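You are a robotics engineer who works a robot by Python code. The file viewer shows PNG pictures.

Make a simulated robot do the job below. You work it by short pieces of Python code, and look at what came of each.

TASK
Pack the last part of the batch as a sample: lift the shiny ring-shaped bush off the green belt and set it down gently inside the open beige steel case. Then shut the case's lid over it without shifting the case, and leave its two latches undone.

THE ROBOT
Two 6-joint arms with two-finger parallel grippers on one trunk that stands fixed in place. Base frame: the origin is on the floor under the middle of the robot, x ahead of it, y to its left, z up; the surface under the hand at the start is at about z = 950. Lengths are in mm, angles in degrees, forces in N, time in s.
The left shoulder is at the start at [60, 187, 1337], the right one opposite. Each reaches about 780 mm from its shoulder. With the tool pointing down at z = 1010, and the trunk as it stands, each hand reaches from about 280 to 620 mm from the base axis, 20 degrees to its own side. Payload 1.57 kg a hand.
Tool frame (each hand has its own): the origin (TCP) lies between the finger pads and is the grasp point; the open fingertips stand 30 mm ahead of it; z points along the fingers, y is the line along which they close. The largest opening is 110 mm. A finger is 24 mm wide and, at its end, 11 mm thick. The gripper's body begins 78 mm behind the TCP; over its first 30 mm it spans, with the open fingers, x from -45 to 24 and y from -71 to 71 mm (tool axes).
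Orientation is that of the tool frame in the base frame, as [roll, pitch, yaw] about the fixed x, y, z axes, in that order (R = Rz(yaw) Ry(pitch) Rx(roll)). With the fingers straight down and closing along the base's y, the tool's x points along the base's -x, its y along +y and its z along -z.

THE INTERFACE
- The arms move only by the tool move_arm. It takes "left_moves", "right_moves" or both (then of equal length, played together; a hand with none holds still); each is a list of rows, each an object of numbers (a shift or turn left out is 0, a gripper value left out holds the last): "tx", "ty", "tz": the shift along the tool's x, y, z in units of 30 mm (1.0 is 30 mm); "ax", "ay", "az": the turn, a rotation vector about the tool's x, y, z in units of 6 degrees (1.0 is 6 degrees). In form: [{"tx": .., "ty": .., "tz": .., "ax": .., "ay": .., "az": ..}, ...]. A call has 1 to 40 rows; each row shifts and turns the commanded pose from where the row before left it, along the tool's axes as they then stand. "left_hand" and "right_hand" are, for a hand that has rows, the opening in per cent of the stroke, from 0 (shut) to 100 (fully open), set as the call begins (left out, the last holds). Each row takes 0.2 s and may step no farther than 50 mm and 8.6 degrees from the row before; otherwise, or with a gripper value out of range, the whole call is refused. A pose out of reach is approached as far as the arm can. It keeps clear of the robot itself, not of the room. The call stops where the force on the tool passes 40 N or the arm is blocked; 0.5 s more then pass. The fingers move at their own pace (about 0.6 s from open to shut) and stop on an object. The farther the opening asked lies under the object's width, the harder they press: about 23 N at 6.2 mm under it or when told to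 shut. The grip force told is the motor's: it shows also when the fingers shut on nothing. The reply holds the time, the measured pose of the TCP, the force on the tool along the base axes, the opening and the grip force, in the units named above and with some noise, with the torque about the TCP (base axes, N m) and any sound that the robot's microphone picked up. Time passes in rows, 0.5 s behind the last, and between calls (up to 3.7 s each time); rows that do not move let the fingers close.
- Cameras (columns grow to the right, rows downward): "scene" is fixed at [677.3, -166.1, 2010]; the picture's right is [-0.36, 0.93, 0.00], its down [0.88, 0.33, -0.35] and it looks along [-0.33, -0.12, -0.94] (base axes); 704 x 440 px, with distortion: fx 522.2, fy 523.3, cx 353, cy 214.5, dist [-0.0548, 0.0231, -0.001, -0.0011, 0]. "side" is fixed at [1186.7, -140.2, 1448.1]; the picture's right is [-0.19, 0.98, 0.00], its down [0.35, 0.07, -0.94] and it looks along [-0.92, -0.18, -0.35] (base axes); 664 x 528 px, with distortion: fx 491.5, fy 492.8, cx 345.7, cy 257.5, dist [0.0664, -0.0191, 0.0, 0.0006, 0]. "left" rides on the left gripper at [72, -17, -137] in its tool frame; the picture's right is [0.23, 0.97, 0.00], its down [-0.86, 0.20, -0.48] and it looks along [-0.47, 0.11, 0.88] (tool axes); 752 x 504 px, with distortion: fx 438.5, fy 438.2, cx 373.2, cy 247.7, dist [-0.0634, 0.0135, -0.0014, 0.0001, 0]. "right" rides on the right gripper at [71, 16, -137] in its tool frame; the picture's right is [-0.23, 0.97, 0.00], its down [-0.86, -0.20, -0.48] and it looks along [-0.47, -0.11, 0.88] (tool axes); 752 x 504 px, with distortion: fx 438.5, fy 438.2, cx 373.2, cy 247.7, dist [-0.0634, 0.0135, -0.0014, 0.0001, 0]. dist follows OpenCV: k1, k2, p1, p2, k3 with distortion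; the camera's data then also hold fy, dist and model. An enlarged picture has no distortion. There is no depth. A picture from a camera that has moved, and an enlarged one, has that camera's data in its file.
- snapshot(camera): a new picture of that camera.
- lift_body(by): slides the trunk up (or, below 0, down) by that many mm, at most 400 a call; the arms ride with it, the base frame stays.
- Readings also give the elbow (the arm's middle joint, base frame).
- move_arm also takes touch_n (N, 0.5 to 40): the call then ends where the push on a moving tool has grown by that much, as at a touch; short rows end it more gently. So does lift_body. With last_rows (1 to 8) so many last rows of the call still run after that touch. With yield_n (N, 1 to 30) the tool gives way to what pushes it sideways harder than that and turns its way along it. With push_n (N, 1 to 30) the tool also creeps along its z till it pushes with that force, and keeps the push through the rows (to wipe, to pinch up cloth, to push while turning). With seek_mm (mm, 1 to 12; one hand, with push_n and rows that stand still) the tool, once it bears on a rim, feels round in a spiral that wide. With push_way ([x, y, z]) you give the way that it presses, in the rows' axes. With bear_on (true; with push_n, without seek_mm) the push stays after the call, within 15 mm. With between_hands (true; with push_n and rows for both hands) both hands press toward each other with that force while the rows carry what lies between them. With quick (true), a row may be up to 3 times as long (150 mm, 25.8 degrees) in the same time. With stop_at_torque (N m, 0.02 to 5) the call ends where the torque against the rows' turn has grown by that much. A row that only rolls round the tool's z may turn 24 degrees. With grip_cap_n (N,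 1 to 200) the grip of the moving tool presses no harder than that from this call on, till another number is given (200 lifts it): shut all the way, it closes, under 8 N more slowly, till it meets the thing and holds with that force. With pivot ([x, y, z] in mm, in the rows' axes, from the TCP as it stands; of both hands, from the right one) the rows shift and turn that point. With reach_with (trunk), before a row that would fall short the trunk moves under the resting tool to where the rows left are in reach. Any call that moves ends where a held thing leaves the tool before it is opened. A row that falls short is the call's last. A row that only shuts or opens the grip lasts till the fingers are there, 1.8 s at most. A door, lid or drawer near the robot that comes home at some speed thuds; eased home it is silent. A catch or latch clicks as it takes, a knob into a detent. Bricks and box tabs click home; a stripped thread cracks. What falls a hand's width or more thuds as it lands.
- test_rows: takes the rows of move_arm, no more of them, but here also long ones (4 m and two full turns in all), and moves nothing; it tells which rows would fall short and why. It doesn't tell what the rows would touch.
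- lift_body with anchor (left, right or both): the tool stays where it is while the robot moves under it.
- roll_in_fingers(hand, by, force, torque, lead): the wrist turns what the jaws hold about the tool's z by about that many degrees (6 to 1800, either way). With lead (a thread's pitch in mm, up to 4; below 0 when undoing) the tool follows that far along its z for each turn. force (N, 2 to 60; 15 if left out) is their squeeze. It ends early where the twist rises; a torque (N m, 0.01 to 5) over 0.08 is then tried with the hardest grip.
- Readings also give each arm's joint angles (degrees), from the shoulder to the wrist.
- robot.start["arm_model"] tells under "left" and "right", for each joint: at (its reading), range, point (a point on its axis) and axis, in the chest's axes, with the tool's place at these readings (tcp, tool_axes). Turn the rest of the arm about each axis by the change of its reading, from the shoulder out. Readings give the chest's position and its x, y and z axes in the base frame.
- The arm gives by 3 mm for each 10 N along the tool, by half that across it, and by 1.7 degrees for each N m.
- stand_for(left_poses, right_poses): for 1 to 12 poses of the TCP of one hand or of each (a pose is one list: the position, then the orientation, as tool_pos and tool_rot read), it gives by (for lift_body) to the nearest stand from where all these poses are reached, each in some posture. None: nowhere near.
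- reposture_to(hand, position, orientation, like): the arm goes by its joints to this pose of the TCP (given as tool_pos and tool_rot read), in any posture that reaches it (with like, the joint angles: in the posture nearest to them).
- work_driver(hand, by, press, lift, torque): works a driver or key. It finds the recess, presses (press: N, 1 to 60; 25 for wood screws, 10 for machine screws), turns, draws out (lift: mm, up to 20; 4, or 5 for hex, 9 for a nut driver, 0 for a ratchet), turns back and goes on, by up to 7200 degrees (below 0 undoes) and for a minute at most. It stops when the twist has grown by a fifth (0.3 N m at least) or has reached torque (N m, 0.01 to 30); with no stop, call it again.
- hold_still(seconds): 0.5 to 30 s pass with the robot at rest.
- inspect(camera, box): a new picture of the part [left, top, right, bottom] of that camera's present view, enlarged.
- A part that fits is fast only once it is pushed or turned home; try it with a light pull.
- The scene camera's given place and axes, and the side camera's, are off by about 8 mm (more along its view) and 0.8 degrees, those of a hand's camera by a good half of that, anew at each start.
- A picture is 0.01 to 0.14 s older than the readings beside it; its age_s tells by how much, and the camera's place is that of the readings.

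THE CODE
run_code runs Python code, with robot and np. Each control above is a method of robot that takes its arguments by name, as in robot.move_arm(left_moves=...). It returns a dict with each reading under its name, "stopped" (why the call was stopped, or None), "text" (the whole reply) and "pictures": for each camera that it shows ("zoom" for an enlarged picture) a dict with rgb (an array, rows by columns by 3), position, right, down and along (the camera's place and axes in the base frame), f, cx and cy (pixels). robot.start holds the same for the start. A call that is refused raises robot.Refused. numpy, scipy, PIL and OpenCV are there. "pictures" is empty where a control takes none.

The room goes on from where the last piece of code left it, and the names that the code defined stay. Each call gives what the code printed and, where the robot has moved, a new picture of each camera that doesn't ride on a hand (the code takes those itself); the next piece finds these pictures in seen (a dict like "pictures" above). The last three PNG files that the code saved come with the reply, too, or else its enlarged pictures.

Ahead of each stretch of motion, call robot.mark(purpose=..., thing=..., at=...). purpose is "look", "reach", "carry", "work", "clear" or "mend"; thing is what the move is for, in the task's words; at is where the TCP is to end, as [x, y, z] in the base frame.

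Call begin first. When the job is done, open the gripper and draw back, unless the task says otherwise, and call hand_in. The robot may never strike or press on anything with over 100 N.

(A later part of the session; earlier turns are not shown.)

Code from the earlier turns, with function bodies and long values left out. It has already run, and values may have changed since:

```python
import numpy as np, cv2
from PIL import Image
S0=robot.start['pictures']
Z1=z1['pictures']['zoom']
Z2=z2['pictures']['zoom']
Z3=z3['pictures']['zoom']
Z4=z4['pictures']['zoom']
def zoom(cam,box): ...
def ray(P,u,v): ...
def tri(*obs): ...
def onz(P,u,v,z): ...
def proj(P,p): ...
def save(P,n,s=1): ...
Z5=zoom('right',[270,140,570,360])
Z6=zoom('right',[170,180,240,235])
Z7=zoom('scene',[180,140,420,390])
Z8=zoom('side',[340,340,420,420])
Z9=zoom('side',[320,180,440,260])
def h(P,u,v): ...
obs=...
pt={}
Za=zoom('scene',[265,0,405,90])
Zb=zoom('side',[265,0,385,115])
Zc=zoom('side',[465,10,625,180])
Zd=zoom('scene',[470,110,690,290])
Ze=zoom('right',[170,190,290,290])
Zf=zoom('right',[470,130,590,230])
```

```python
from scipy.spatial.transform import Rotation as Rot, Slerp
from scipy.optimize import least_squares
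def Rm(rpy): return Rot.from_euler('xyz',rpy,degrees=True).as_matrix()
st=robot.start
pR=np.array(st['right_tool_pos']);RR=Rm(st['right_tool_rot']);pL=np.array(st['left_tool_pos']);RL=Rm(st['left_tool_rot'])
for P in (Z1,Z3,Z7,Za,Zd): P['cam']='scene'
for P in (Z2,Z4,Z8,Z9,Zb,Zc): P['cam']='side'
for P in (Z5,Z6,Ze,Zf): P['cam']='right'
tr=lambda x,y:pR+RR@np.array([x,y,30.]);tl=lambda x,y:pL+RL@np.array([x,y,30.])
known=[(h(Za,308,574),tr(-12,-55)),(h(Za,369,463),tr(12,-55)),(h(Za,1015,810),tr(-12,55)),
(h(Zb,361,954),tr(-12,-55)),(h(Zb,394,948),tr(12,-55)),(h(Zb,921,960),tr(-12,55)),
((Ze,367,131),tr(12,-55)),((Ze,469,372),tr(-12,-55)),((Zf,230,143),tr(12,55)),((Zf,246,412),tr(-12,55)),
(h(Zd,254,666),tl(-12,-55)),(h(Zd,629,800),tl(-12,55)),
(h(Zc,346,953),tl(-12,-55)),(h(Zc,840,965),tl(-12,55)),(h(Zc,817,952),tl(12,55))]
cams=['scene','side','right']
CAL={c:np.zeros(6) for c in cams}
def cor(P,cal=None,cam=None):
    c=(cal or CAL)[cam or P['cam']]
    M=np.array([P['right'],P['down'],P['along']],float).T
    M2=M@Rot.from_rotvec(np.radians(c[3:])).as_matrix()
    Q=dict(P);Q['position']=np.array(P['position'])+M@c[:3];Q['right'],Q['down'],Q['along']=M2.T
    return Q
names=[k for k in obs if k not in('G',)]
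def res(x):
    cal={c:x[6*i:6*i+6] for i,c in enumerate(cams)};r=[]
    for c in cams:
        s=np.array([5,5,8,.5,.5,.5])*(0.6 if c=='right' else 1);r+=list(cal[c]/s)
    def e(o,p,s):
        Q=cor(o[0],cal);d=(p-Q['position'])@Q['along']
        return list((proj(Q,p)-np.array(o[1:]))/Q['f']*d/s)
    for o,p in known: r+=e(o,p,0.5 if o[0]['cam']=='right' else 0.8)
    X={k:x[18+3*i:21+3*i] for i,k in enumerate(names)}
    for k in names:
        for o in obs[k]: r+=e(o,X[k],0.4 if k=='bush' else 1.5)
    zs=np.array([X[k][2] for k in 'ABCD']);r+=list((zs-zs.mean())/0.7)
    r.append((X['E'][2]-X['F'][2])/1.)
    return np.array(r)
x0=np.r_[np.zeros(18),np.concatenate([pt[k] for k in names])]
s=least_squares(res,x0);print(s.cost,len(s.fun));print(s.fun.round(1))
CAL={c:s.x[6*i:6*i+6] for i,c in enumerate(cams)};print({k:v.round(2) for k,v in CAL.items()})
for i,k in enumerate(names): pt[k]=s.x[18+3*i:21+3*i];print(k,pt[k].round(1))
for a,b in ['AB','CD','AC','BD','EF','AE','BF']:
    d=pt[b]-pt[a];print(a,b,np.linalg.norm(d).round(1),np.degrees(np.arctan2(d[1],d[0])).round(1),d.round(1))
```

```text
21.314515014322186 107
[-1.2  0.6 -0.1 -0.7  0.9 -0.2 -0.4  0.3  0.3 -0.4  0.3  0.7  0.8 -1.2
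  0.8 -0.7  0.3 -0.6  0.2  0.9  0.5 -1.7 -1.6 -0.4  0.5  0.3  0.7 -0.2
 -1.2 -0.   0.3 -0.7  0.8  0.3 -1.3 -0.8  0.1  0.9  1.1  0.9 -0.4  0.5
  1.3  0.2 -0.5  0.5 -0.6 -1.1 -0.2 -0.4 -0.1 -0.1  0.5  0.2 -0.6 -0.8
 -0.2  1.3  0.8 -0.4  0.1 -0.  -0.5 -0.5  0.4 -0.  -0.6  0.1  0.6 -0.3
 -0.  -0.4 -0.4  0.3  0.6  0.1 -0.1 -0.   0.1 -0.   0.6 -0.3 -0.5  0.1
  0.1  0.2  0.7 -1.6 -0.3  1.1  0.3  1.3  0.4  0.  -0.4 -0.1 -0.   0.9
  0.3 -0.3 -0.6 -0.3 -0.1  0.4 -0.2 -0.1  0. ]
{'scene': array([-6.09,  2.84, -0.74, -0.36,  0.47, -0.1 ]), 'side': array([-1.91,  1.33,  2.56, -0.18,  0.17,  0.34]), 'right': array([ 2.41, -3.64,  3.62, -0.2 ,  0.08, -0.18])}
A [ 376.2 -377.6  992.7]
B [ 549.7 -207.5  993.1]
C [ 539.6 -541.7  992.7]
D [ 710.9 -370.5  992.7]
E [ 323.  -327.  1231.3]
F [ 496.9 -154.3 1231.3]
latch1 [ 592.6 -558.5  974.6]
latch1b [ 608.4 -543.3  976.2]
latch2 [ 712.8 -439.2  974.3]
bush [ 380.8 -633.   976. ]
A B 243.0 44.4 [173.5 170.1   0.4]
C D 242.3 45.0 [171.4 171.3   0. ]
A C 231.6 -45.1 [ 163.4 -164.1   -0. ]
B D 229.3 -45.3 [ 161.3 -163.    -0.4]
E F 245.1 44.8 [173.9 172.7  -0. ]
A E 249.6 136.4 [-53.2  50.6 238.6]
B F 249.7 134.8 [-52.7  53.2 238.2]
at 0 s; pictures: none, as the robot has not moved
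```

```python
ang=np.radians(44.8);U=np.array([np.cos(ang),np.sin(ang),0]);V=np.array([np.sin(ang),-np.cos(ang),0]);ZZ=np.array([0,0,1.])
O=np.array([376.2,-377.6,0])
def uv(p): d=np.array(p)-O;return np.array([d@U,d@V,d[2]])
def W(u,v,z): return O+u*U+v*V+z*ZZ
def oz(o,z): return onz(cor(o[0]),o[1],o[2],z)
def ou(o,u):
    a,d=ray(cor(o[0]),o[1],o[2]);return a+d*(u-(a-O)@U)/(d@U)
# bush
for o in [(Z3,256,222),(Z3,421,208),(Z3,345,142),(Z3,335,291),(Z6,210,250),(Z6,468,288),(Z6,315,153),(Z6,362,384)]:
    print(np.linalg.norm(oz(o,976)-pt['bush']).round(1),end=' ')
print()
def draw(P,lines,n,s=2,cam=None):
    Q=cor(P,cam=cam);im=cv2.resize(P['rgb'],None,fx=s,fy=s,interpolation=cv2.INTER_CUBIC).copy()
    for L,c in lines:
        q=np.array([(proj(Q,p)+.5)*s-.5 for p in L]);cv2.polylines(im,[np.round(q*16).astype(np.int32)],False,c,1,cv2.LINE_AA,4)
    Image.fromarray(im).save(n)
def circ(c,r,z): return [np.array([c[0]+r*np.cos(t),c[1]+r*np.sin(t),z]) for t in np.linspace(0,2*np.pi,60)]
b=pt['bush']
draw(Z4,[(circ(b,18.5,976),(255,0,0)),(circ(b,17,952),(255,0,0)),(circ(b,17,950),(0,0,255))],'a.png',1)
def rect(u0,u1,v0,v1,z): return [W(u0,v0,z),W(u1,v0,z),W(u1,v1,z),W(u0,v1,z),W(u0,v0,z)]
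L=[(rect(-3,246,-3,234,993),(255,0,0)),(rect(-3,246,-3,234,951),(0,0,255))]
draw(Z2,L,'b.png');draw(Z7,L,'c.png')
for k in 'EF': print(k,uv(pt[k]).round(1))
for o in [(Z8,365,283),(Z8,378,285),(Z8,396,281),(Z8,466,0),(Z8,432,0),(Z9,577,308),(Z9,598,312),(Z9,554,523),(Z9,528,523),(Z8,347,300),(Z8,345,438)]:
    print(o[1:],uv(ou(o,244.5)).round(1))
```

```text
19.8 20.2 19.8 19.7 19.6 20.2 19.6 19.8 
E [  -2.1  -73.4 1231.3]
F [ 243.   -73.4 1231.3]
(365, 283) [244.5  -4.8 997.4]
(378, 285) [244.5  -8.8 995.2]
(396, 281) [244.5 -14.2 994.2]
(466, 0) [ 244.5  -32.4 1063.2]
(432, 0) [ 244.5  -22.2 1066.6]
(577, 308) [ 244.5  -69.5 1233.2]
(598, 312) [ 244.5  -77.  1230.7]
(554, 523) [ 244.5  -65.4 1174.1]
(528, 523) [ 244.5  -56.1 1176.2]
(347, 300) [2.445e+02 4.000e-01 9.948e+02]
(345, 438) [ 2.445e+02 -1.000e-01  9.560e+02]
at 0 s; pictures: a.png, b.png, c.png
```

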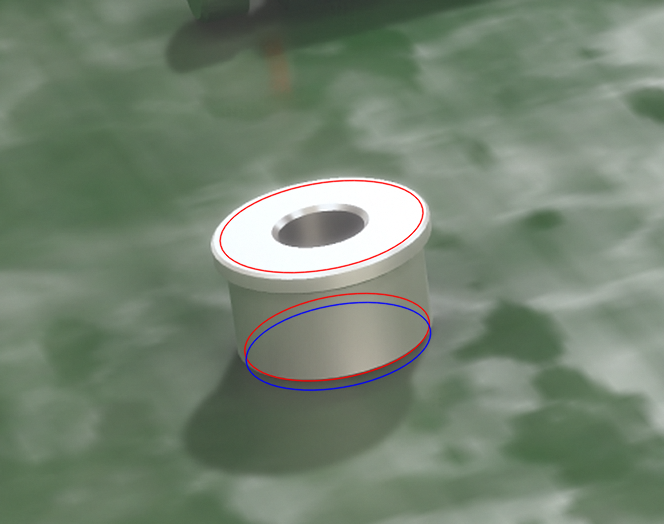

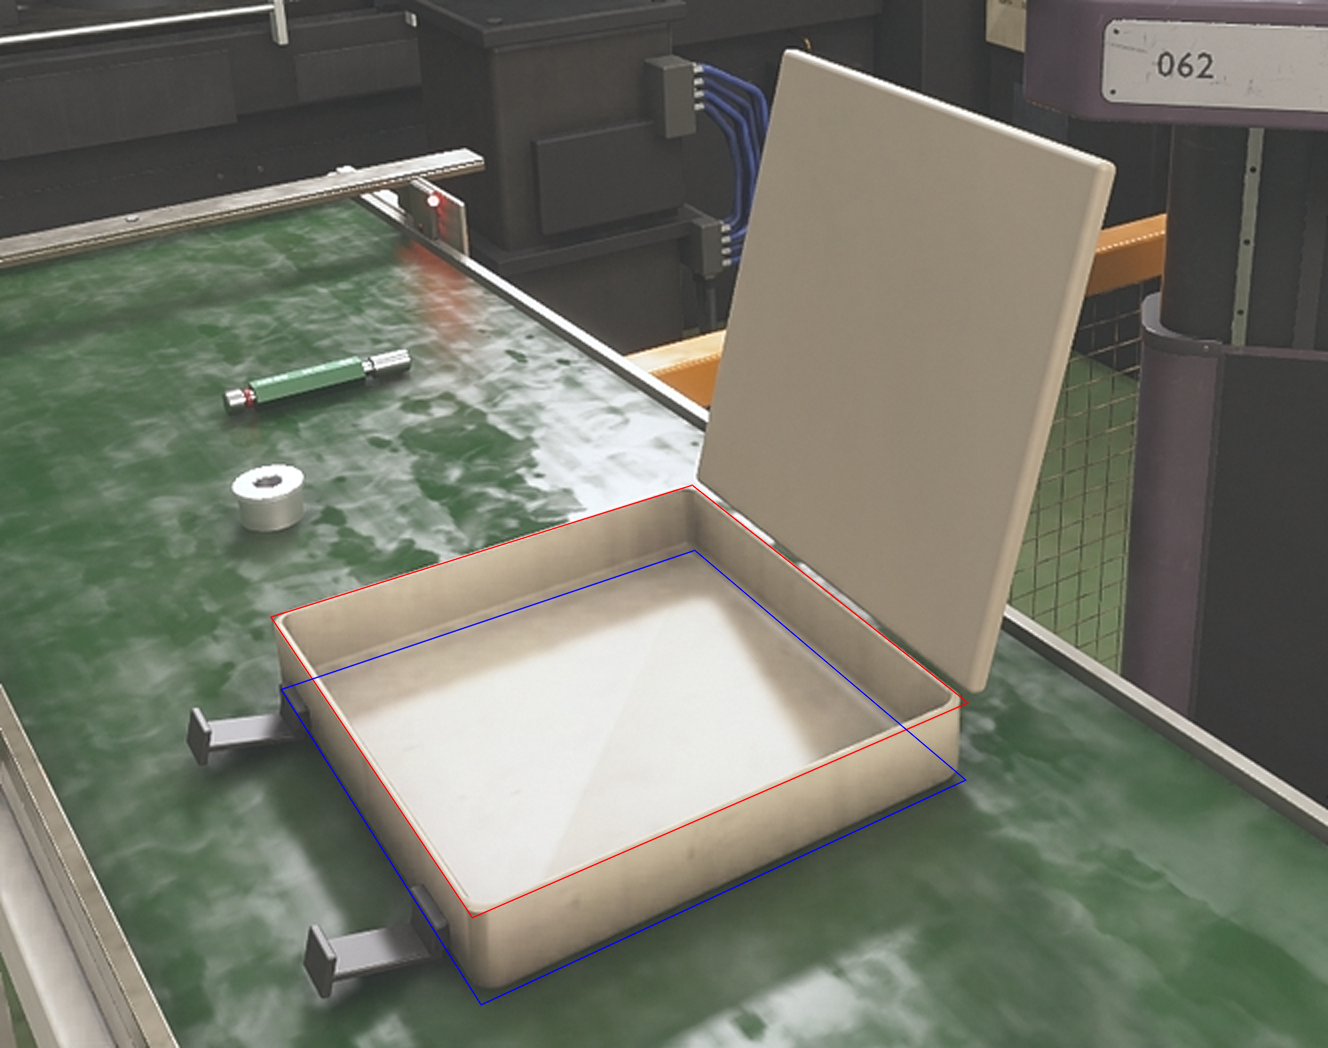

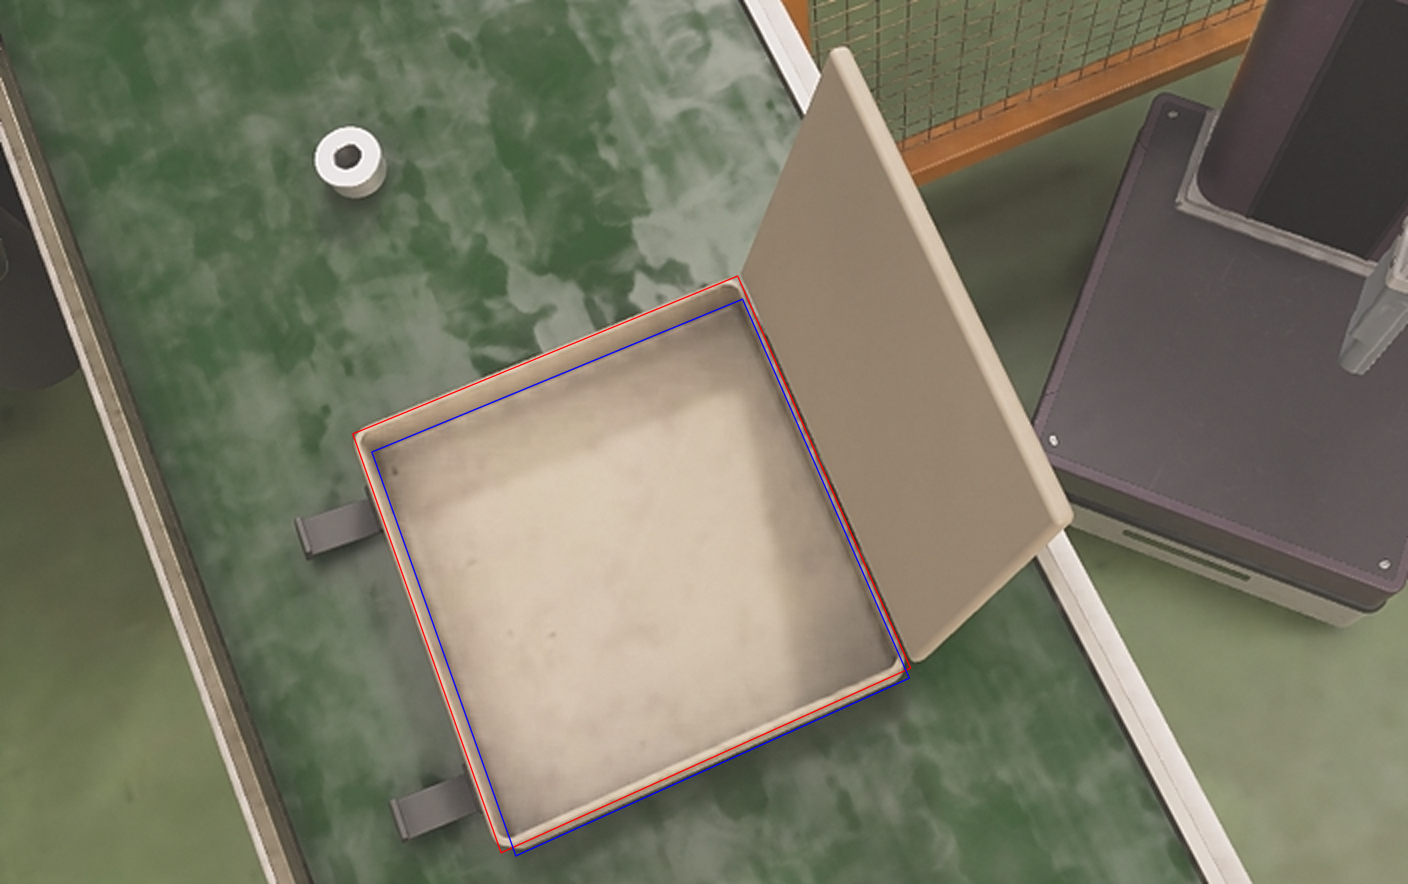

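```python
AM=st['arm_model']['right'];q0=np.array(AM['at']);PT=np.array(AM['point']);AX=np.array(AM['axis']);RNG=np.array(AM['range'])
CH=np.array(st['chest position']);CA=np.array(st['chest axes']).T
def fk(q,dz=0):
    R=np.eye(3);t=np.zeros(3);pts=[];Rs=[]
    for i in range(7):
        pts.append(R@PT[i]+t)
        if i!=2:
            Ri=Rot.from_rotvec(AX[i]/np.linalg.norm(AX[i])*np.radians(q[i]-q0[i])).as_matrix()
            t=t+R@(PT[i]-Ri@PT[i]);R=R@Ri
        Rs.append(R)
    c=CH+[0,0,dz]
    return c+CA@(R@np.array(AM['tcp'])+t),CA@R@np.array(AM['tool_axes']).T,[c+CA@p for p in pts]
J=[0,1,3,4,5,6]
def ik(p,R,qi,dz=0):
    def f(x):
        q=np.zeros(7);q[J]=x;a,B,_=fk(q,dz)
        return np.r_[a-p,200*Rot.from_matrix(B@R.T).as_rotvec()]
    s=least_squares(f,np.clip(np.array(qi)[J],RNG[J,0]+.01,RNG[J,1]-.01),bounds=(RNG[J,0],RNG[J,1]))
    q=np.zeros(7);q[J]=s.x;return q,np.linalg.norm(s.fun)
print(fk(st['right_joint angles'])[0],pR)
R0=Rm([180,0,180])
def Rt(head,tilt,roll=0):
    return Rot.from_euler('z',head,degrees=True).as_matrix()@Rot.from_euler('y',-tilt,degrees=True).as_matrix()@R0@Rot.from_euler('z',roll,degrees=True).as_matrix()
HV,HZ=-4.5,995.
def lidax(th):
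    t=np.radians(th);return np.cos(t)*V+np.sin(t)*ZZ,-np.sin(t)*V+np.cos(t)*ZZ
def boxd(x,lo,hi):
    d=np.maximum(np.array(lo)-x,x-np.array(hi));return np.linalg.norm(np.maximum(d,0),axis=-1)+np.minimum(d.max(-1),0)
def lidd(P,th):
    r,n=lidax(th);d=P-W(0,HV,HZ);return boxd(np.c_[d@U,d@r,d@n],[-3,0,0],[246,247,10])
def cased(P):
    d=P-O;return boxd(np.c_[d@U,d@V,d[:,2]],[-3,-3,950],[246,234,994])
def body(q,p,R,dz=0):
    _,_,j=fk(q,dz);S=[]
    for a,b,r in[(j[1],j[3],50),(j[3],j[4],50),(j[4],j[5],48),(j[5],j[5],62),(j[5],p-R[:,2]*150,42)]:
        for t in np.linspace(0,1,12): S.append(np.r_[a+(b-a)*t,r])
    for x in(-24,0,24):
        for y in np.linspace(-71,71,9):
            for z in(-78,-105,-132): S.append(np.r_[p+R@[x,y,z],0])
    S.append(np.r_[p+R@[-35,0,-100],28]);S.append(np.r_[p+R@[78,18,-152],30])
    return np.array(S)
def clear(q,p,R,th=105,dz=0):
    S=body(q,p,R,dz);return round((lidd(S[:,:3],th)-S[:,3]).min()),round((cased(S[:,:3])-S[:,3]).min()),round((S[:,2]-S[:,3]).min()-952)
for tilt in(10,14,18,22):
    R=Rt(-54,tilt);p=np.array([b[0],b[1],970])-R[:,2]*17
    q,e=ik(p,R,[54,60,60,0,40,0]);print('pick',tilt,p.round(),q.round(),round(e,1),clear(q,p,R))
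    for u,v in[(121,116),(110,135),(100,150)]:
        c=W(u,v,973);hd=np.degrees(np.arctan2(c[1]+187,c[0]-60));R=Rt(hd,tilt);p=c-R[:,2]*17
        q,e=ik(p,R,[25,60,60,0,40,0]);print('  place',u,v,round(hd),p.round(),q.round(),round(e,1),clear(q,p,R))
```

```text
[ 261.64752942 -354.23052121 1414.91062874] [ 262.6 -355.5 1414.5]
Traceback (most recent call last):
  File "code10", line 47, in <module>
    q,e=ik(p,R,[54,60,60,0,40,0]);print('pick',tilt,p.round(),q.round(),round(e,1),clear(q,p,R))
        ~~^^^^^^^^^^^^^^^^^^^^^^^
  File "code10", line 19, in ik
    s=least_squares(f,np.clip(np.array(qi)[J],RNG[J,0]+.01,RNG[J,1]-.01),bounds=(RNG[J,0],RNG[J,1]))
                              ~~~~~~~~~~~~^^^
IndexError: index 6 is out of bounds for axis 0 with size 6
at 0 s; pictures: none, as the robot has not moved
```

```python
for tilt in(10,14,18,22):
    R=Rt(-54,tilt);p=np.array([b[0],b[1],970])-R[:,2]*17
    q,e=ik(p,R,[54,60,0,60,0,40,0]);print('pick',tilt,p.round(),q.round(),round(e,1),clear(q,p,R))
    for u,v in[(121,116),(110,135),(100,150)]:
        c=W(u,v,973);hd=np.degrees(np.arctan2(c[1]+187,c[0]-60));R=Rt(hd,tilt);p=c-R[:,2]*17
        q,e=ik(p,R,[25,60,0,60,0,40,0]);print('  place',u,v,round(hd),p.round(),q.round(),round(e,1),clear(q,p,R))
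```

```text
pick 10 [ 379. -631.  987.] [54. 80.  0. 49.  0. 42. -0.] 0.0 (129, 117, 107)
  place 121 116 -21 [ 541. -374.  990.] [21. 72.  0. 66.  0. 32.  0.] 0.0 (20, 68, 110)
  place 110 135 -23 [ 547. -395.  990.] [23. 75.  0. 60.  0. 36.  0.] 0.0 (37, 68, 110)
  place 100 150 -25 [ 550. -412.  990.] [25. 77.  0. 54.  0. 39.  0.] 0.0 (51, 68, 110)
pick 14 [ 378. -630.  986.] [54. 76.  0. 59.  0. 31. -0.] 0.0 (140, 115, 104)
  place 121 116 -21 [ 540. -373.  989.] [21. 69.  0. 74.  0. 23.  0.] 0.0 (8, 65, 107)
  place 110 135 -23 [ 546. -394.  989.] [23. 72.  0. 68. -0. 26.  0.] 0.0 (26, 65, 107)
  place 100 150 -25 [ 549. -412.  989.] [25. 74.  0. 63. -0. 29.  0.] 0.0 (40, 65, 107)
pick 18 [ 378. -629.  986.] [54. 73.  0. 67.  0. 22. -0.] 0.0 (135, 112, 101)
  place 121 116 -21 [ 539. -373.  989.] [21. 68.  0. 80. -0. 14.  0.] 0.0 (-3, 62, 104)
  place 110 135 -23 [ 545. -394.  989.] [23. 70.  0. 75. -0. 18.  0.] 0.0 (15, 62, 104)
  place 100 150 -25 [ 548. -411.  989.] [25. 71.  0. 71. -0. 20.  0.] 0.0 (28, 62, 104)
pick 22 [ 377. -628.  986.] [54. 71.  0. 74.  0. 13. -1.] 0.0 (128, 110, 97)
  place 121 116 -21 [ 538. -372.  989.] [21. 66.  0. 86. -0.  6.  0.] 0.0 (-13, 58, 100)
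  place 110 135 -23 [ 544. -393.  989.] [23. 68.  0. 81. -0.  9.  0.] 0.0 (4, 58, 100)
  place 100 150 -25 [ 547. -411.  989.] [25. 70.  0. 77. -0. 11.  0.] 0.0 (18, 58, 100)
at 0 s; pictures: none, as the robot has not moved
```

```python
from scipy.interpolate import BSpline
def curve(ctrl,n=400):
    ctrl=np.array(ctrl,float);k=min(3,len(ctrl)-1)
    t=np.r_[np.zeros(k),np.linspace(0,1,len(ctrl)-k+1),np.ones(k)]
    return BSpline(t,ctrl,k)(np.linspace(0,1,n))
def ease(n,a=.3):
    t=(np.arange(n)+.5)/n;v=np.minimum(1,np.minimum(t,1-t)/a);v=np.sin(v*np.pi/2);return np.cumsum(v)/v.sum()
def path(ctrl,Ra,Rb,n,r0=0,r1=1):
    C=curve(ctrl);s=np.r_[0,np.cumsum(np.linalg.norm(np.diff(C,axis=0),axis=1))];s/=s[-1]
    sl=Slerp([0,1],Rot.from_matrix([Ra,Rb]));out=[]
    for e in ease(n):
        out.append((np.array([np.interp(e,s,C[:,i]) for i in range(3)]),sl(np.clip((e-r0)/(r1-r0),0,1)).as_matrix()))
    return out
def rows(p,R,poses):
    out=[]
    for a,B in poses:
        t=R.T@(a-p)/30;w=np.degrees(Rot.from_matrix(R.T@B).as_rotvec())/6
        out.append(dict(zip(['tx','ty','tz','ax','ay','az'],map(float,np.r_[t,w]))));p,R=a,B
    return out
def rowmax(rw): return max(np.linalg.norm([r['tx'],r['ty'],r['tz']])*30 for r in rw),max(np.linalg.norm([r['ax'],r['ay'],r['az']])*6 for r in rw)
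def fingers(p,R,gap):
    S=[]
    for sg in(-1,1):
        for z in np.linspace(-78,30,55):
            for x in np.linspace(-12,12,7):
                for t in(0,5.5,11 if z>-6 else 16): S.append([x,sg*(gap/2+t),z])
    return p+np.array(S)@R.T
def check(poses,q,gap,th=105,dz=0):
    for i,(p,R) in enumerate(poses):
        q,e=ik(p,R,q,dz);F=fingers(p,R,gap);t=th if np.isscalar(th) else th[i]
        print(i,p.round(),q[J].round(),round(e,1),clear(q,p,R,t,dz),'fing',lidd(F,t).min().round(1),cased(F).min().round(1))
def cur(r): return np.array(r['right_tool_pos']),Rm(r['right_tool_rot'])
def show(r):
    print({k:r[k] for k in['stopped','time','right_tool_pos','right_tool_rot','right_wrist_force','right_moment','right_finger_gap','right_grip_force','right_joint angles','chest position'] if k in r})
    print([l for l in r['text'].splitlines() if not l.startswith(('left_','right_','chest','trunk','time'))])
Rp=Rt(-54,10);pg=np.array([b[0],b[1],970])-Rp[:,2]*18.5;pre=pg-Rp[:,2]*60
print(pg,fingers(pg,Rp,40)[:,2].min())
P1=path([pR,pre-Rp[:,2]*130,pre],RR,Rp,15,0,.9);rw=rows(pR,RR,P1);print(rowmax(rw))
check(P1,st['right_joint angles'],110)
print(robot.test_rows(right_moves=rw)['text'])
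```

```text
[ 378.89684492 -630.35761867  988.21894343] 956.5909327083565
(np.float64(40.245652122568025), np.float64(5.182857922754276))
0 [ 264. -360. 1410.] [ 40.  -3.  95.   0.  89. -39.] 0.0 (251, 452, 335) fing 155.6 399.6
1 [ 270. -374. 1396.] [ 42.  -1.  95.   0.  85. -38.] 0.0 (240, 452, 335) fing 139.0 386.4
2 [ 278. -395. 1375.] [ 44.   2.  96.   0.  80. -37.] 0.0 (220, 452, 335) fing 114.6 360.6
3 [ 288. -421. 1349.] [ 46.   7.  97.   1.  75. -34.] 0.0 (195, 434, 335) fing 90.5 330.4
4 [ 299. -448. 1321.] [ 48.  12.  96.   1.  69. -31.] 0.0 (171, 406, 335) fing 77.5 299.7
5 [ 309. -474. 1292.] [ 49.  17.  95.   1.  63. -28.] 0.0 (149, 378, 335) fing 82.8 272.0
6 [ 319. -499. 1263.] [ 51.  23.  93.   1.  59. -24.] 0.0 (137, 349, 335) fing 103.9 245.0
7 [ 329. -524. 1233.] [ 52.  30.  90.   1.  55. -20.] 0.0 (136, 320, 335) fing 125.9 218.3
8 [ 339. -547. 1202.] [ 53.  36.  86.   1.  51. -16.] 0.0 (148, 291, 323) fing 147.4 192.2
9 [ 348. -569. 1169.] [ 53.  43.  81.   1.  48. -11.] 0.0 (148, 261, 290) fing 167.7 167.2
10 [ 357. -590. 1135.] [54. 50. 76.  1. 45. -6.] 0.0 (147, 231, 256) fing 186.1 144.3
11 [ 364. -606. 1102.] [54. 56. 71.  0. 43. -1.] 0.0 (150, 202, 223) fing 200.6 125.8
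12 [ 369. -616. 1074.] [54. 62. 66.  0. 42. -0.] 0.0 (154, 179, 194) fing 206.7 114.2
13 [ 372. -621. 1054.] [54. 66. 62.  0. 42. -0.] 0.0 (155, 164, 175) fing 207.9 108.9
14 [ 373. -622. 1047.] [54. 67. 61.  0. 42. -0.] 0.0 (154, 158, 168) fing 207.6 107.6
every row is in reach
at 0 s; pictures: scene, side
```

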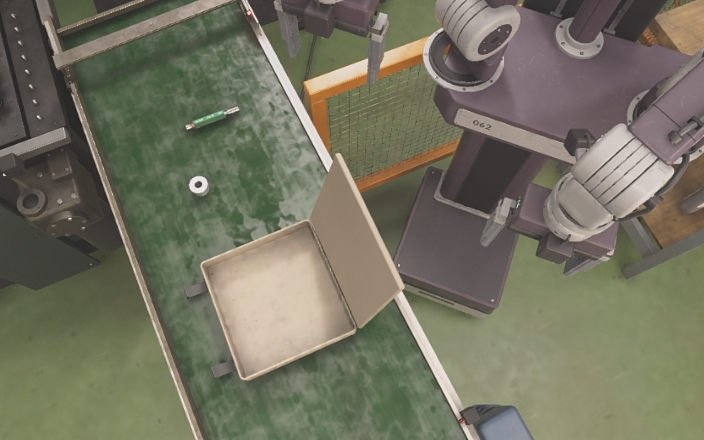

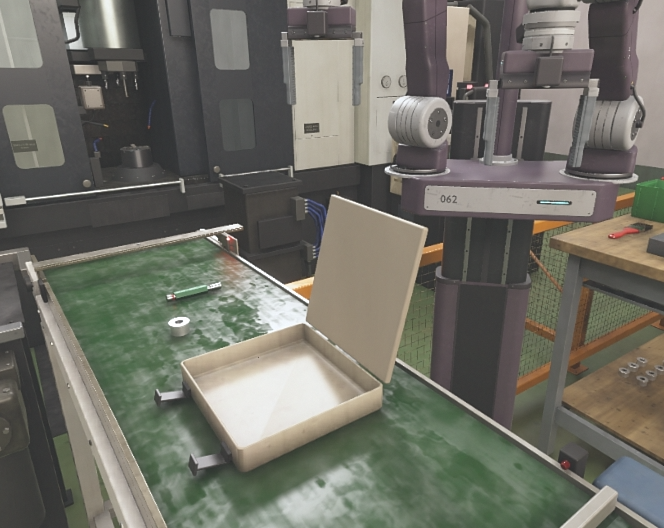

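```python
robot.mark(purpose='reach',thing='shiny ring-shaped bush',at=[float(x) for x in pg])
r=robot.move_arm(right_moves=rw,right_hand=62);show(r);r1=r
H1=robot.snapshot(camera='right')['pictures']['right'];H1['cam']='right'
c=proj(cor(H1),b);print(c)
draw(H1,[(circ(b,20,976),(255,0,0)),(rect(-3,246,-3,234,993),(255,0,0))],'a.png')
Zg=zoom('right',[int(c[0]-75),int(c[1]-60),int(c[0]+75),int(c[1]+50)]);Zg['cam']='right';draw(Zg,[(circ(b,20,976),(255,0,0)),(circ(b,18.2,952),(0,0,255))],'b.png',1)
```

```text
{'stopped': None, 'time': 4.1, 'right_tool_pos': [370.8, -621.4, 1049.5], 'right_tool_rot': [-179.8, 9.9, 126.1], 'right_wrist_force': [-0.1, 0.5, 0.1], 'right_moment': [0.02, 0.02, 0.01], 'right_finger_gap': 68.5, 'right_grip_force': 0.1, 'right_joint angles': [54.3, 65.8, 0.0, 63.6, -0.2, 40.7, -0.3], 'chest position': [1.1, -2.4, 1336.6]}
["right joints allow a turn about the tool's z of: [170.0, -170.0]"]
[369.38625161 184.76461969]
code9:16: RuntimeWarning: invalid value encountered in cast
  q=np.array([(proj(Q,p)+.5)*s-.5 for p in L]);cv2.polylines(im,[np.round(q*16).astype(np.int32)],False,c,1,cv2.LINE_AA,4)
at 4 s; pictures: scene, side, a.png, b.png
```

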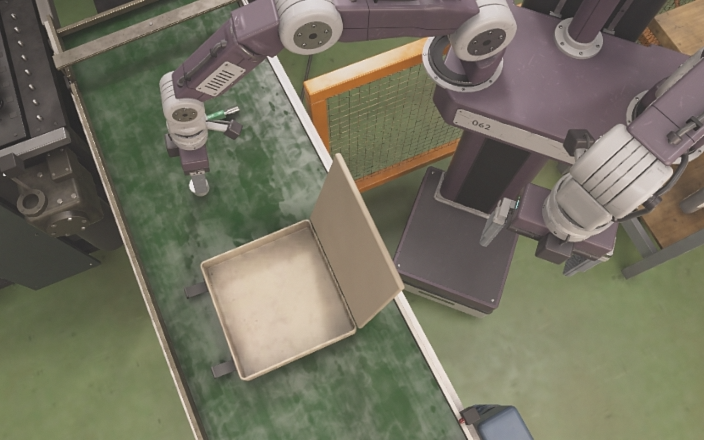

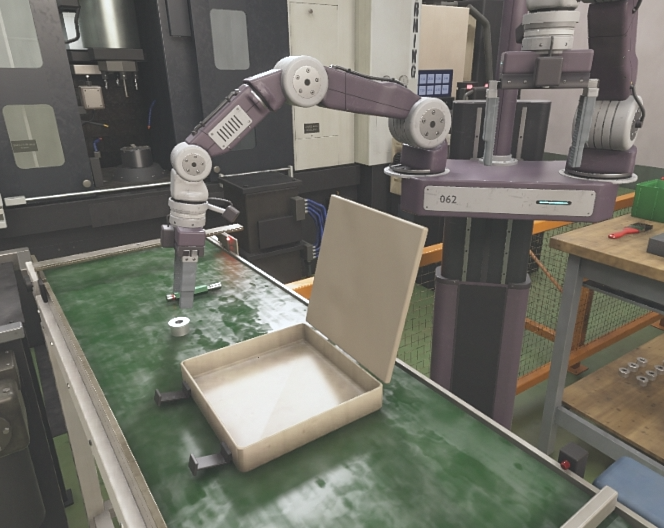

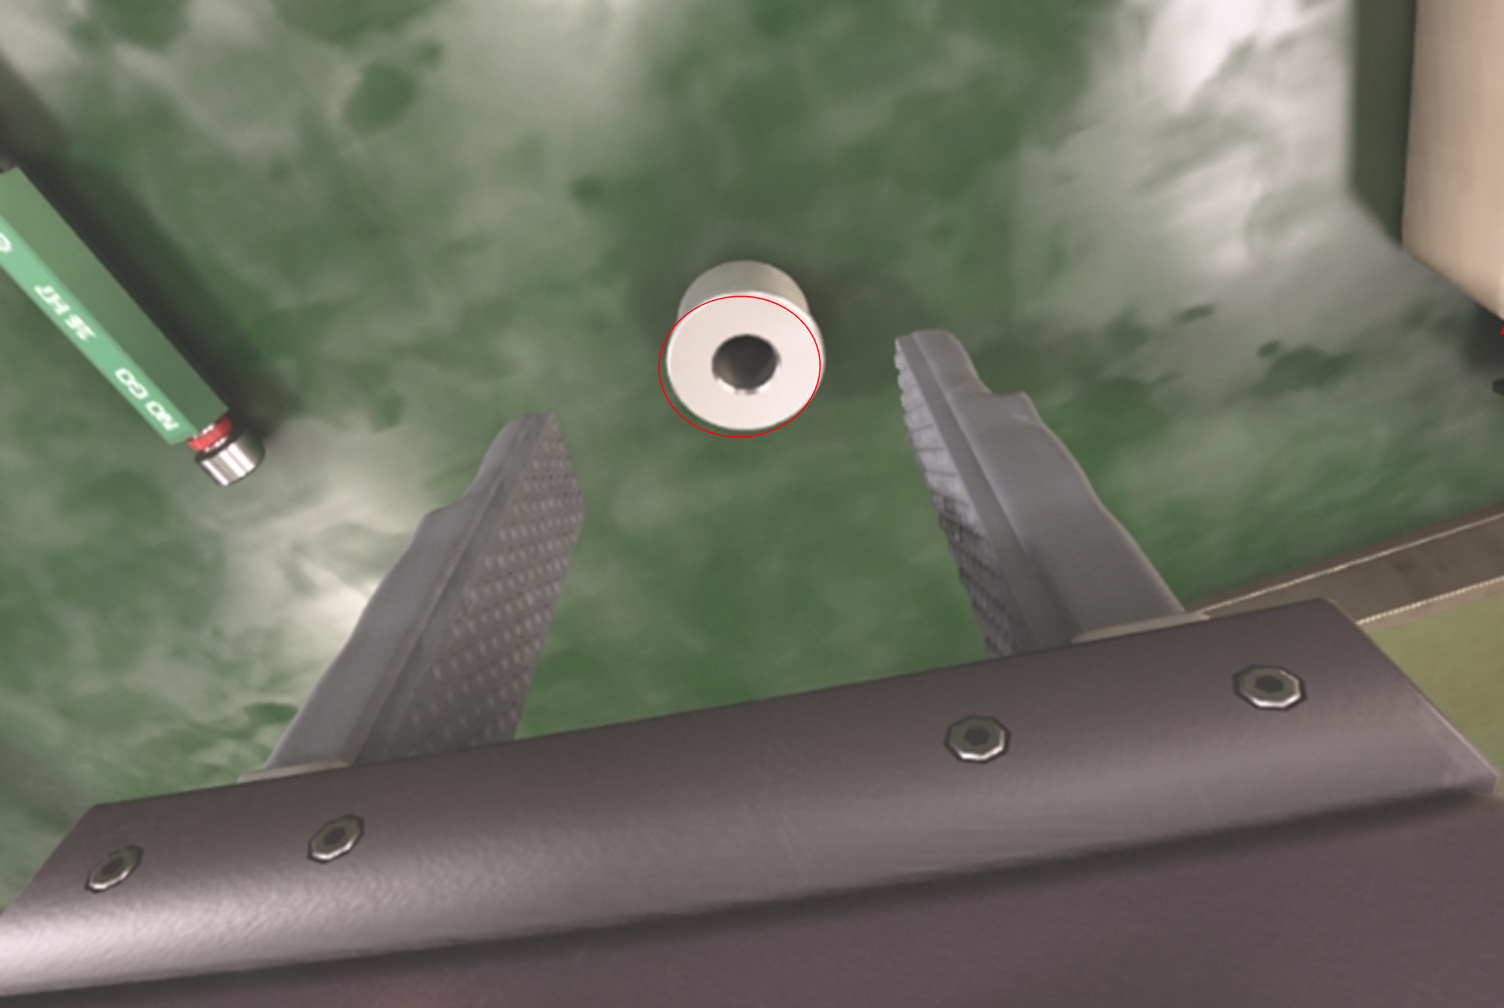

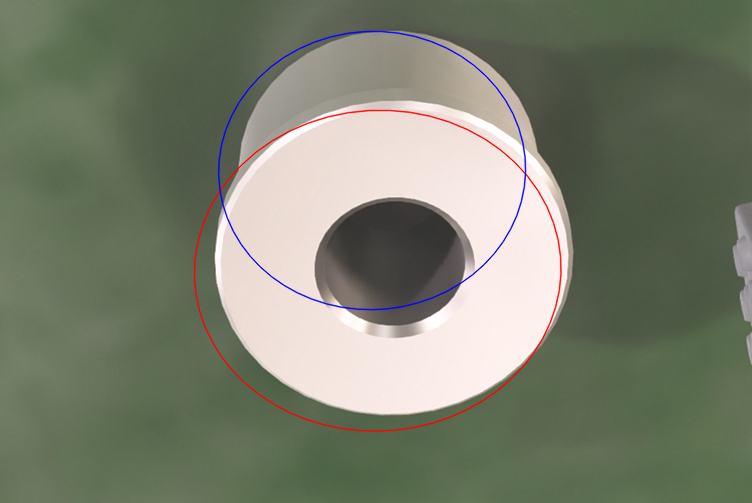

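```python
p1,R1=cur(r1)
Zh=zoom('side',[135,270,235,350]);Zh['cam']='side'
def padlines(p,R,gap): return [([p+R@[x,sg*gap/2,z] for x,z in[(-12,-20),(-12,30),(12,30),(12,-20)]],(255,0,0)) for sg in(-1,1)]
draw(Zh,padlines(p1,R1,68.5)+[(circ(b,20,976),(255,0,0))],'a.png')
print(tri((cor(Zg),395,267),(cor(Z4),321,226)),oz((Zg,395,267),976))
draw(H1,padlines(p1,R1,68.5),'b.png')
```

```text
(array([ 382.07719739, -631.47978156,  976.35966385]), [0.8, 0.8]) [ 381.89966537 -630.82769571  976.        ]
at 4 s; pictures: a.png, b.png
```

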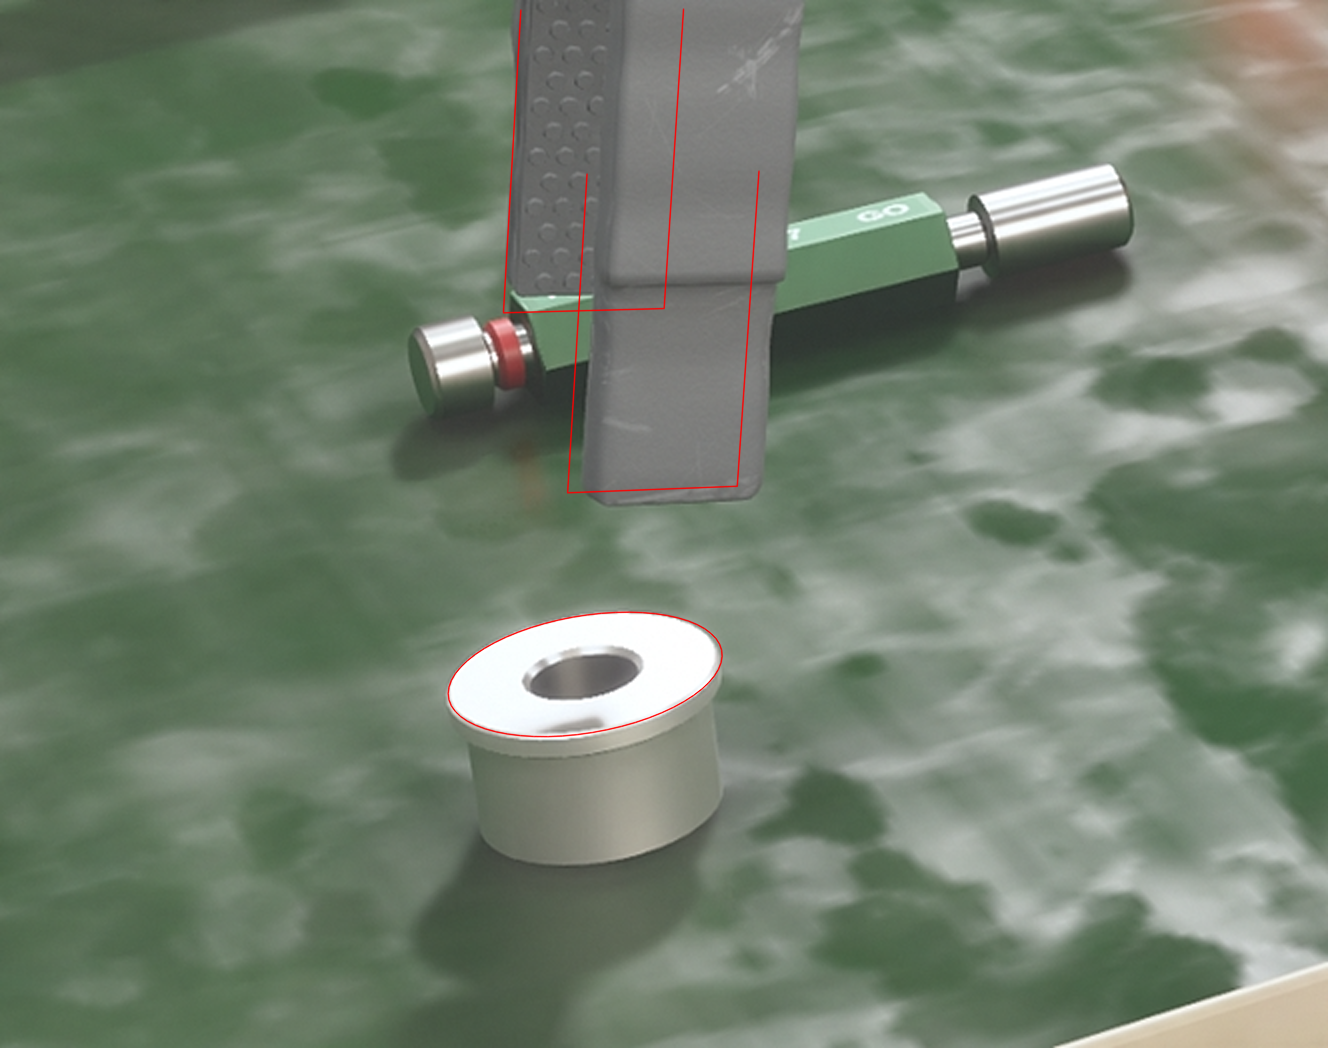

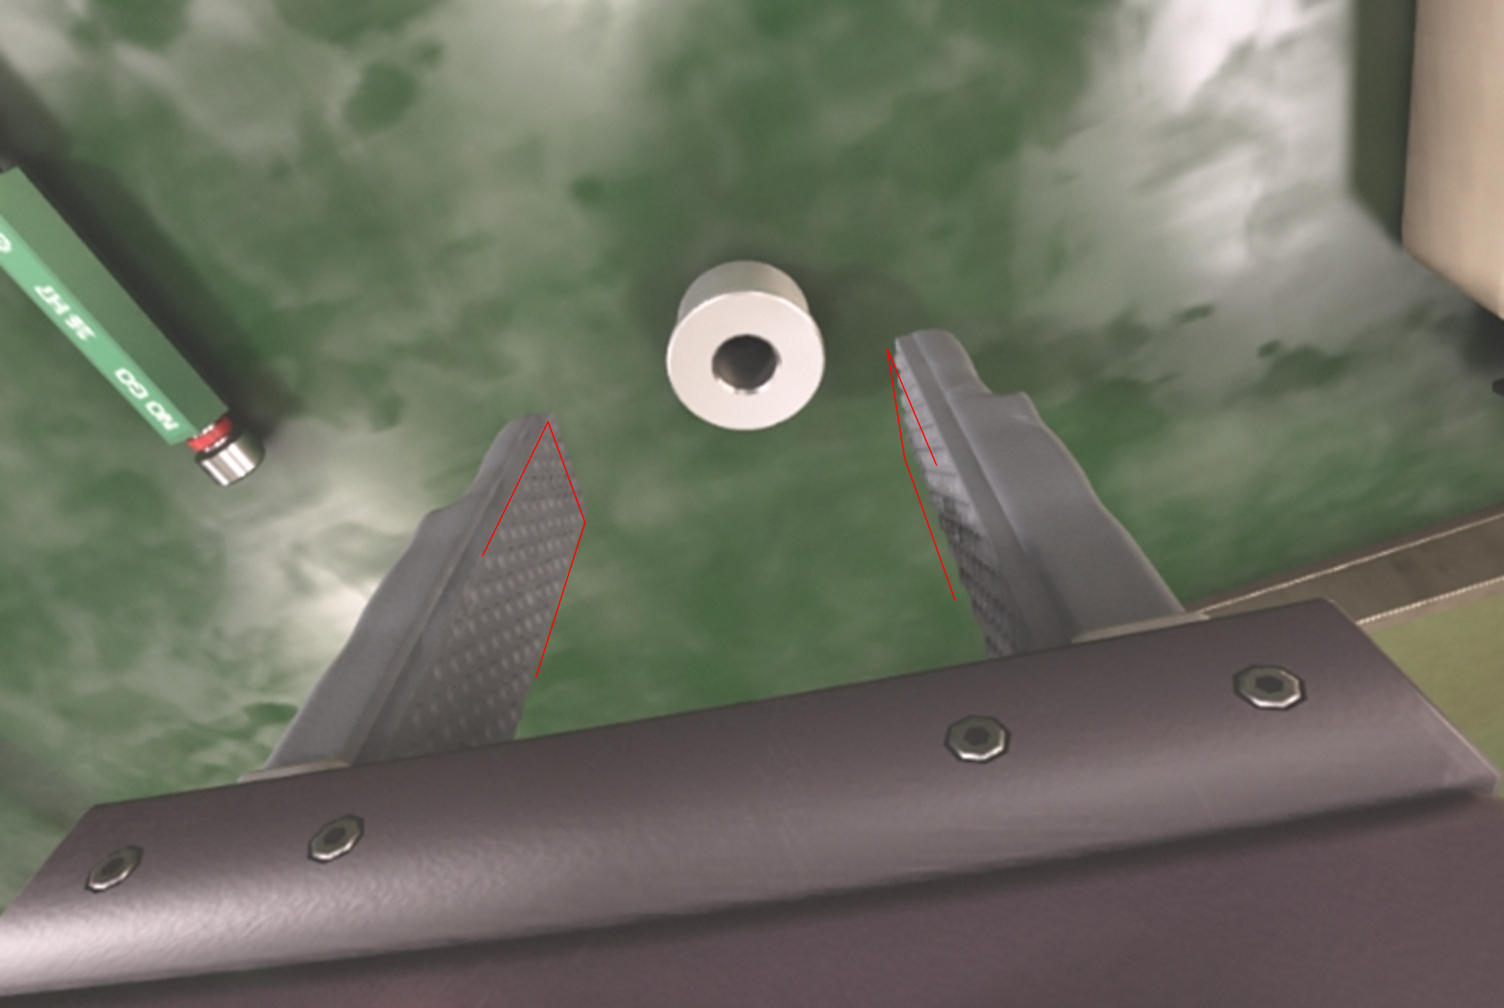

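```python
for i in range(3):
    s_=robot.snapshot(camera='right');print([k for k in s_ if k!='pictures'] if i==0 else '',s_.get('right_tool_pos'),s_.get('right_tool_rot'),s_['pictures']['right']['position'],s_['pictures']['right']['along'])
print(s_['text'])
def camM(P): return np.array([P['right'],P['down'],P['along']]).T
Cp=RR.T@(S0['right']['position']-pR);CR=RR.T@camM(S0['right']);print(Cp)
def tool_from(P):
    R=Rot.from_matrix(camM(P)@CR.T).as_matrix();return P['position']-R@Cp,R
for P in(Z5,Z6,Ze,H1,Zg): 
    a,B=tool_from(P);print(a.round(1),Rot.from_matrix(B).as_euler('xyz',degrees=True).round(2))
print(p1,pre,r1['pictures'].keys())
```

```text
['stopped', 'text', 'taken'] None None [ 330.4 -535.  1171. ] [ 0.2692 -0.5567 -0.7858]
 None None [ 330.4 -535.  1171. ] [ 0.2692 -0.5567 -0.7858]
 None None [ 330.4 -535.  1171. ] [ 0.2692 -0.5567 -0.7858]
taken
[  69.6   16.4 -136.7]
[ 262.6 -355.5 1414.5] [-180.    0. -180.]
[ 262.6 -355.5 1414.5] [-180.    0. -180.]
[ 262.6 -355.5 1414.5] [-180.    0. -180.]
[ 371.1 -619.2 1048.3] [-179.87    9.87  126.07]
[ 371.1 -619.2 1048.3] [-179.87    9.87  126.07]
[ 370.8 -621.4 1049.5] [ 372.77277464 -621.92855906 1047.30740861] dict_keys([])
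at 4 s; pictures: none, as the robot has not moved
```

```python
def now():
    P=robot.snapshot(camera='right')['pictures']['right'];P['cam']='right';a,B=tool_from(P);return a,B,P
b=np.array([381.9,-631.2,976.2])
p,R,_=now();pg=np.array([b[0],b[1],971])-Rp[:,2]*18
P2=path([p,pg],R,Rp,6)
r=robot.move_arm(right_moves=rows(p,R,P2));show(r)
if r['stopped'] is None:
    r=robot.move_arm(right_moves=[{}],right_hand=0);show(r)
r2=r
p,R,H2=now();print(p,pg);save(H2,'a.png')
Zi=zoom('side',[135,270,235,350]);Zi['cam']='side';draw(Zi,[(circ(b,20,976),(255,0,0))],'b.png',1)
```

```text
{'stopped': None, 'time': 5.6, 'right_tool_pos': [380.1, -631.0, 987.9], 'right_tool_rot': [179.9, 10.1, 126.2], 'right_wrist_force': [0.6, 0.8, -0.1], 'right_moment': [0.0, 0.02, 0.02], 'right_finger_gap': 68.5, 'right_grip_force': 0.1, 'right_joint angles': [54.1, 78.3, 0.0, 50.8, 0.2, 40.7, -0.5], 'chest position': [1.2, -2.6, 1336.6]}
["right joints allow a turn about the tool's z of: [170.0, -170.0]"]
{'stopped': None, 'time': 6.9, 'right_tool_pos': [380.5, -630.9, 987.8], 'right_tool_rot': [179.9, 9.9, 126.1], 'right_wrist_force': [0.4, -1.0, 0.8], 'right_moment': [0.0, 0.04, 0.0], 'right_finger_gap': 39.9, 'right_grip_force': 23.3, 'right_joint angles': [54.1, 78.6, 0.0, 50.1, 0.2, 41.3, -0.4], 'chest position': [1.3, -2.8, 1336.5]}
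["right joints allow a turn about the tool's z of: [170.0, -170.0]"]
[ 381.70212367 -629.56731128  988.01280322] [ 380.06277892 -628.67128212  988.72653955]
at 7 s; pictures: scene, side, a.png, b.png
```

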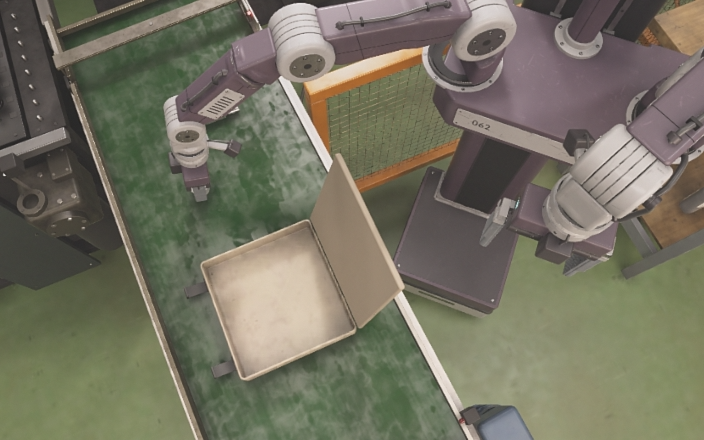

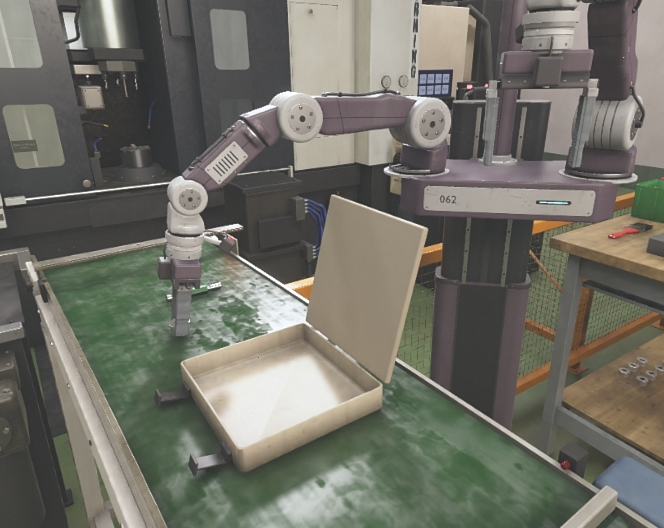

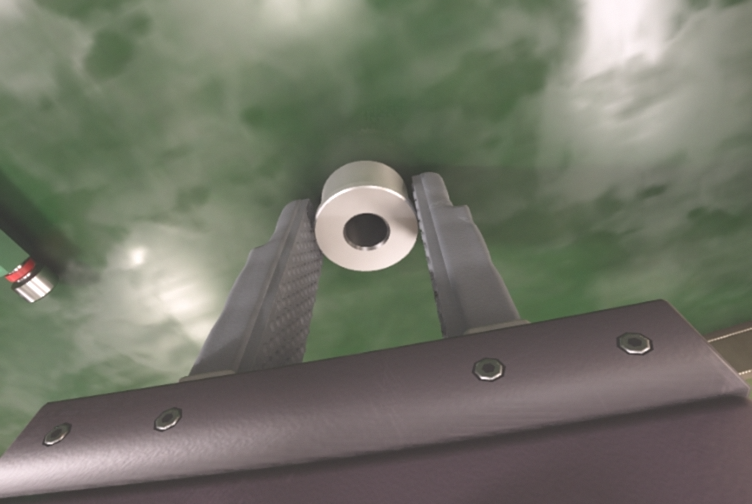

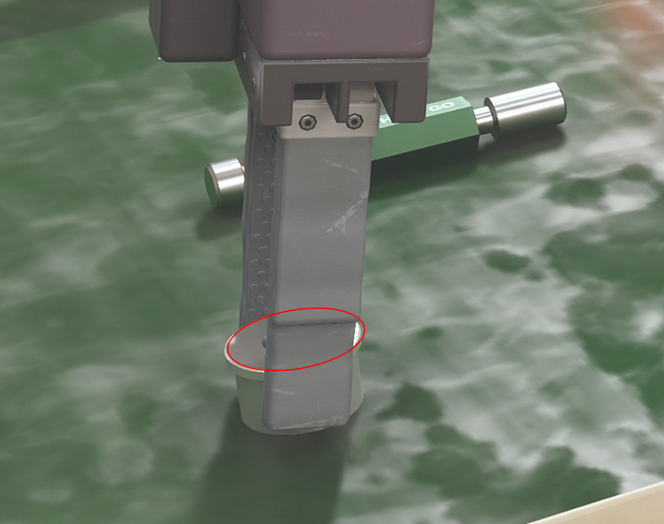

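```python
c=W(112,140,0);hd=np.degrees(np.arctan2(c[1]+187,c[0]-60));Rq=Rt(hd,10)
pl=np.array([c[0],c[1],1004.]);pl[:2]-=Rq[:2,2]*18
P3=path([p,p+[0,0,60],p+[8,14,105],pl+[-8,-14,95],pl+[0,0,55],pl],R,Rq,16,.1,.8)
rw=rows(p,R,P3);print(hd,pl,rowmax(rw));check(P3,r2['right_joint angles'],40)
```

```text
-23.11718104313745 [ 551.44602386 -396.79369427 1004.        ] (np.float64(33.12217622057555), np.float64(3.510973921381419))
0 [ 382. -630.  993.] [54. 79. 49.  0. 42. -0.] 0.0 (131, 120, 114) fing 221.6 133.1
1 [ 382. -629. 1009.] [54. 76. 51.  0. 43. -0.] 0.0 (140, 129, 129) fing 223.6 134.0
2 [ 383. -627. 1033.] [54. 72. 54.  0. 44. -0.] 0.0 (152, 145, 153) fing 225.3 136.1
3 [ 390. -617. 1061.] [53. 67. 58.  1. 45. -3.] 0.0 (155, 162, 181) fing 221.6 129.5
4 [ 406. -595. 1079.] [50. 63. 62.  1. 45. -4.] 0.0 (141, 168, 199) fing 206.6 111.8
5 [ 425. -570. 1087.] [47. 61. 66.  1. 44. -4.] 0.0 (123, 168, 207) fing 189.4 90.9
6 [ 444. -543. 1091.] [43. 59. 68.  1. 43. -4.] 0.0 (106, 170, 212) fing 175.3 74.4
7 [ 464. -517. 1093.] [39. 58. 69.  1. 43. -4.] 0.0 (93, 172, 214) fing 165.8 67.7
8 [ 484. -490. 1093.] [36. 58. 70.  1. 42. -4.] 0.0 (84, 172, 214) fing 159.3 67.9
9 [ 503. -464. 1092.] [32. 59. 69.  1. 43. -3.] 0.0 (80, 170, 212) fing 152.4 66.1
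10 [ 523. -437. 1087.] [29. 60. 67.  1. 43. -3.] 0.0 (74, 166, 208) fing 144.7 61.3
11 [ 540. -413. 1074.] [25. 63. 65.  1. 43. -3.] 0.0 (67, 153, 195) fing 135.5 48.5
12 [ 549. -400. 1049.] [24. 67. 62.  0. 41. -1.] 0.0 (58, 128, 170) fing 126.7 23.3
13 [ 551. -397. 1025.] [23. 70. 60.  0. 39. -0.] 0.0 (51, 104, 146) fing 121.1 -0.6
14 [ 551. -397. 1009.] [23. 73. 59.  0. 38.  0.] 0.0 (47, 88, 130) fing 117.6 -16.2
15 [ 551. -397. 1004.] [23. 74. 58.  0. 38.  0.] 0.0 (45, 83, 125) fing 116.7 -21.6
at 7 s; pictures: none, as the robot has not moved
```

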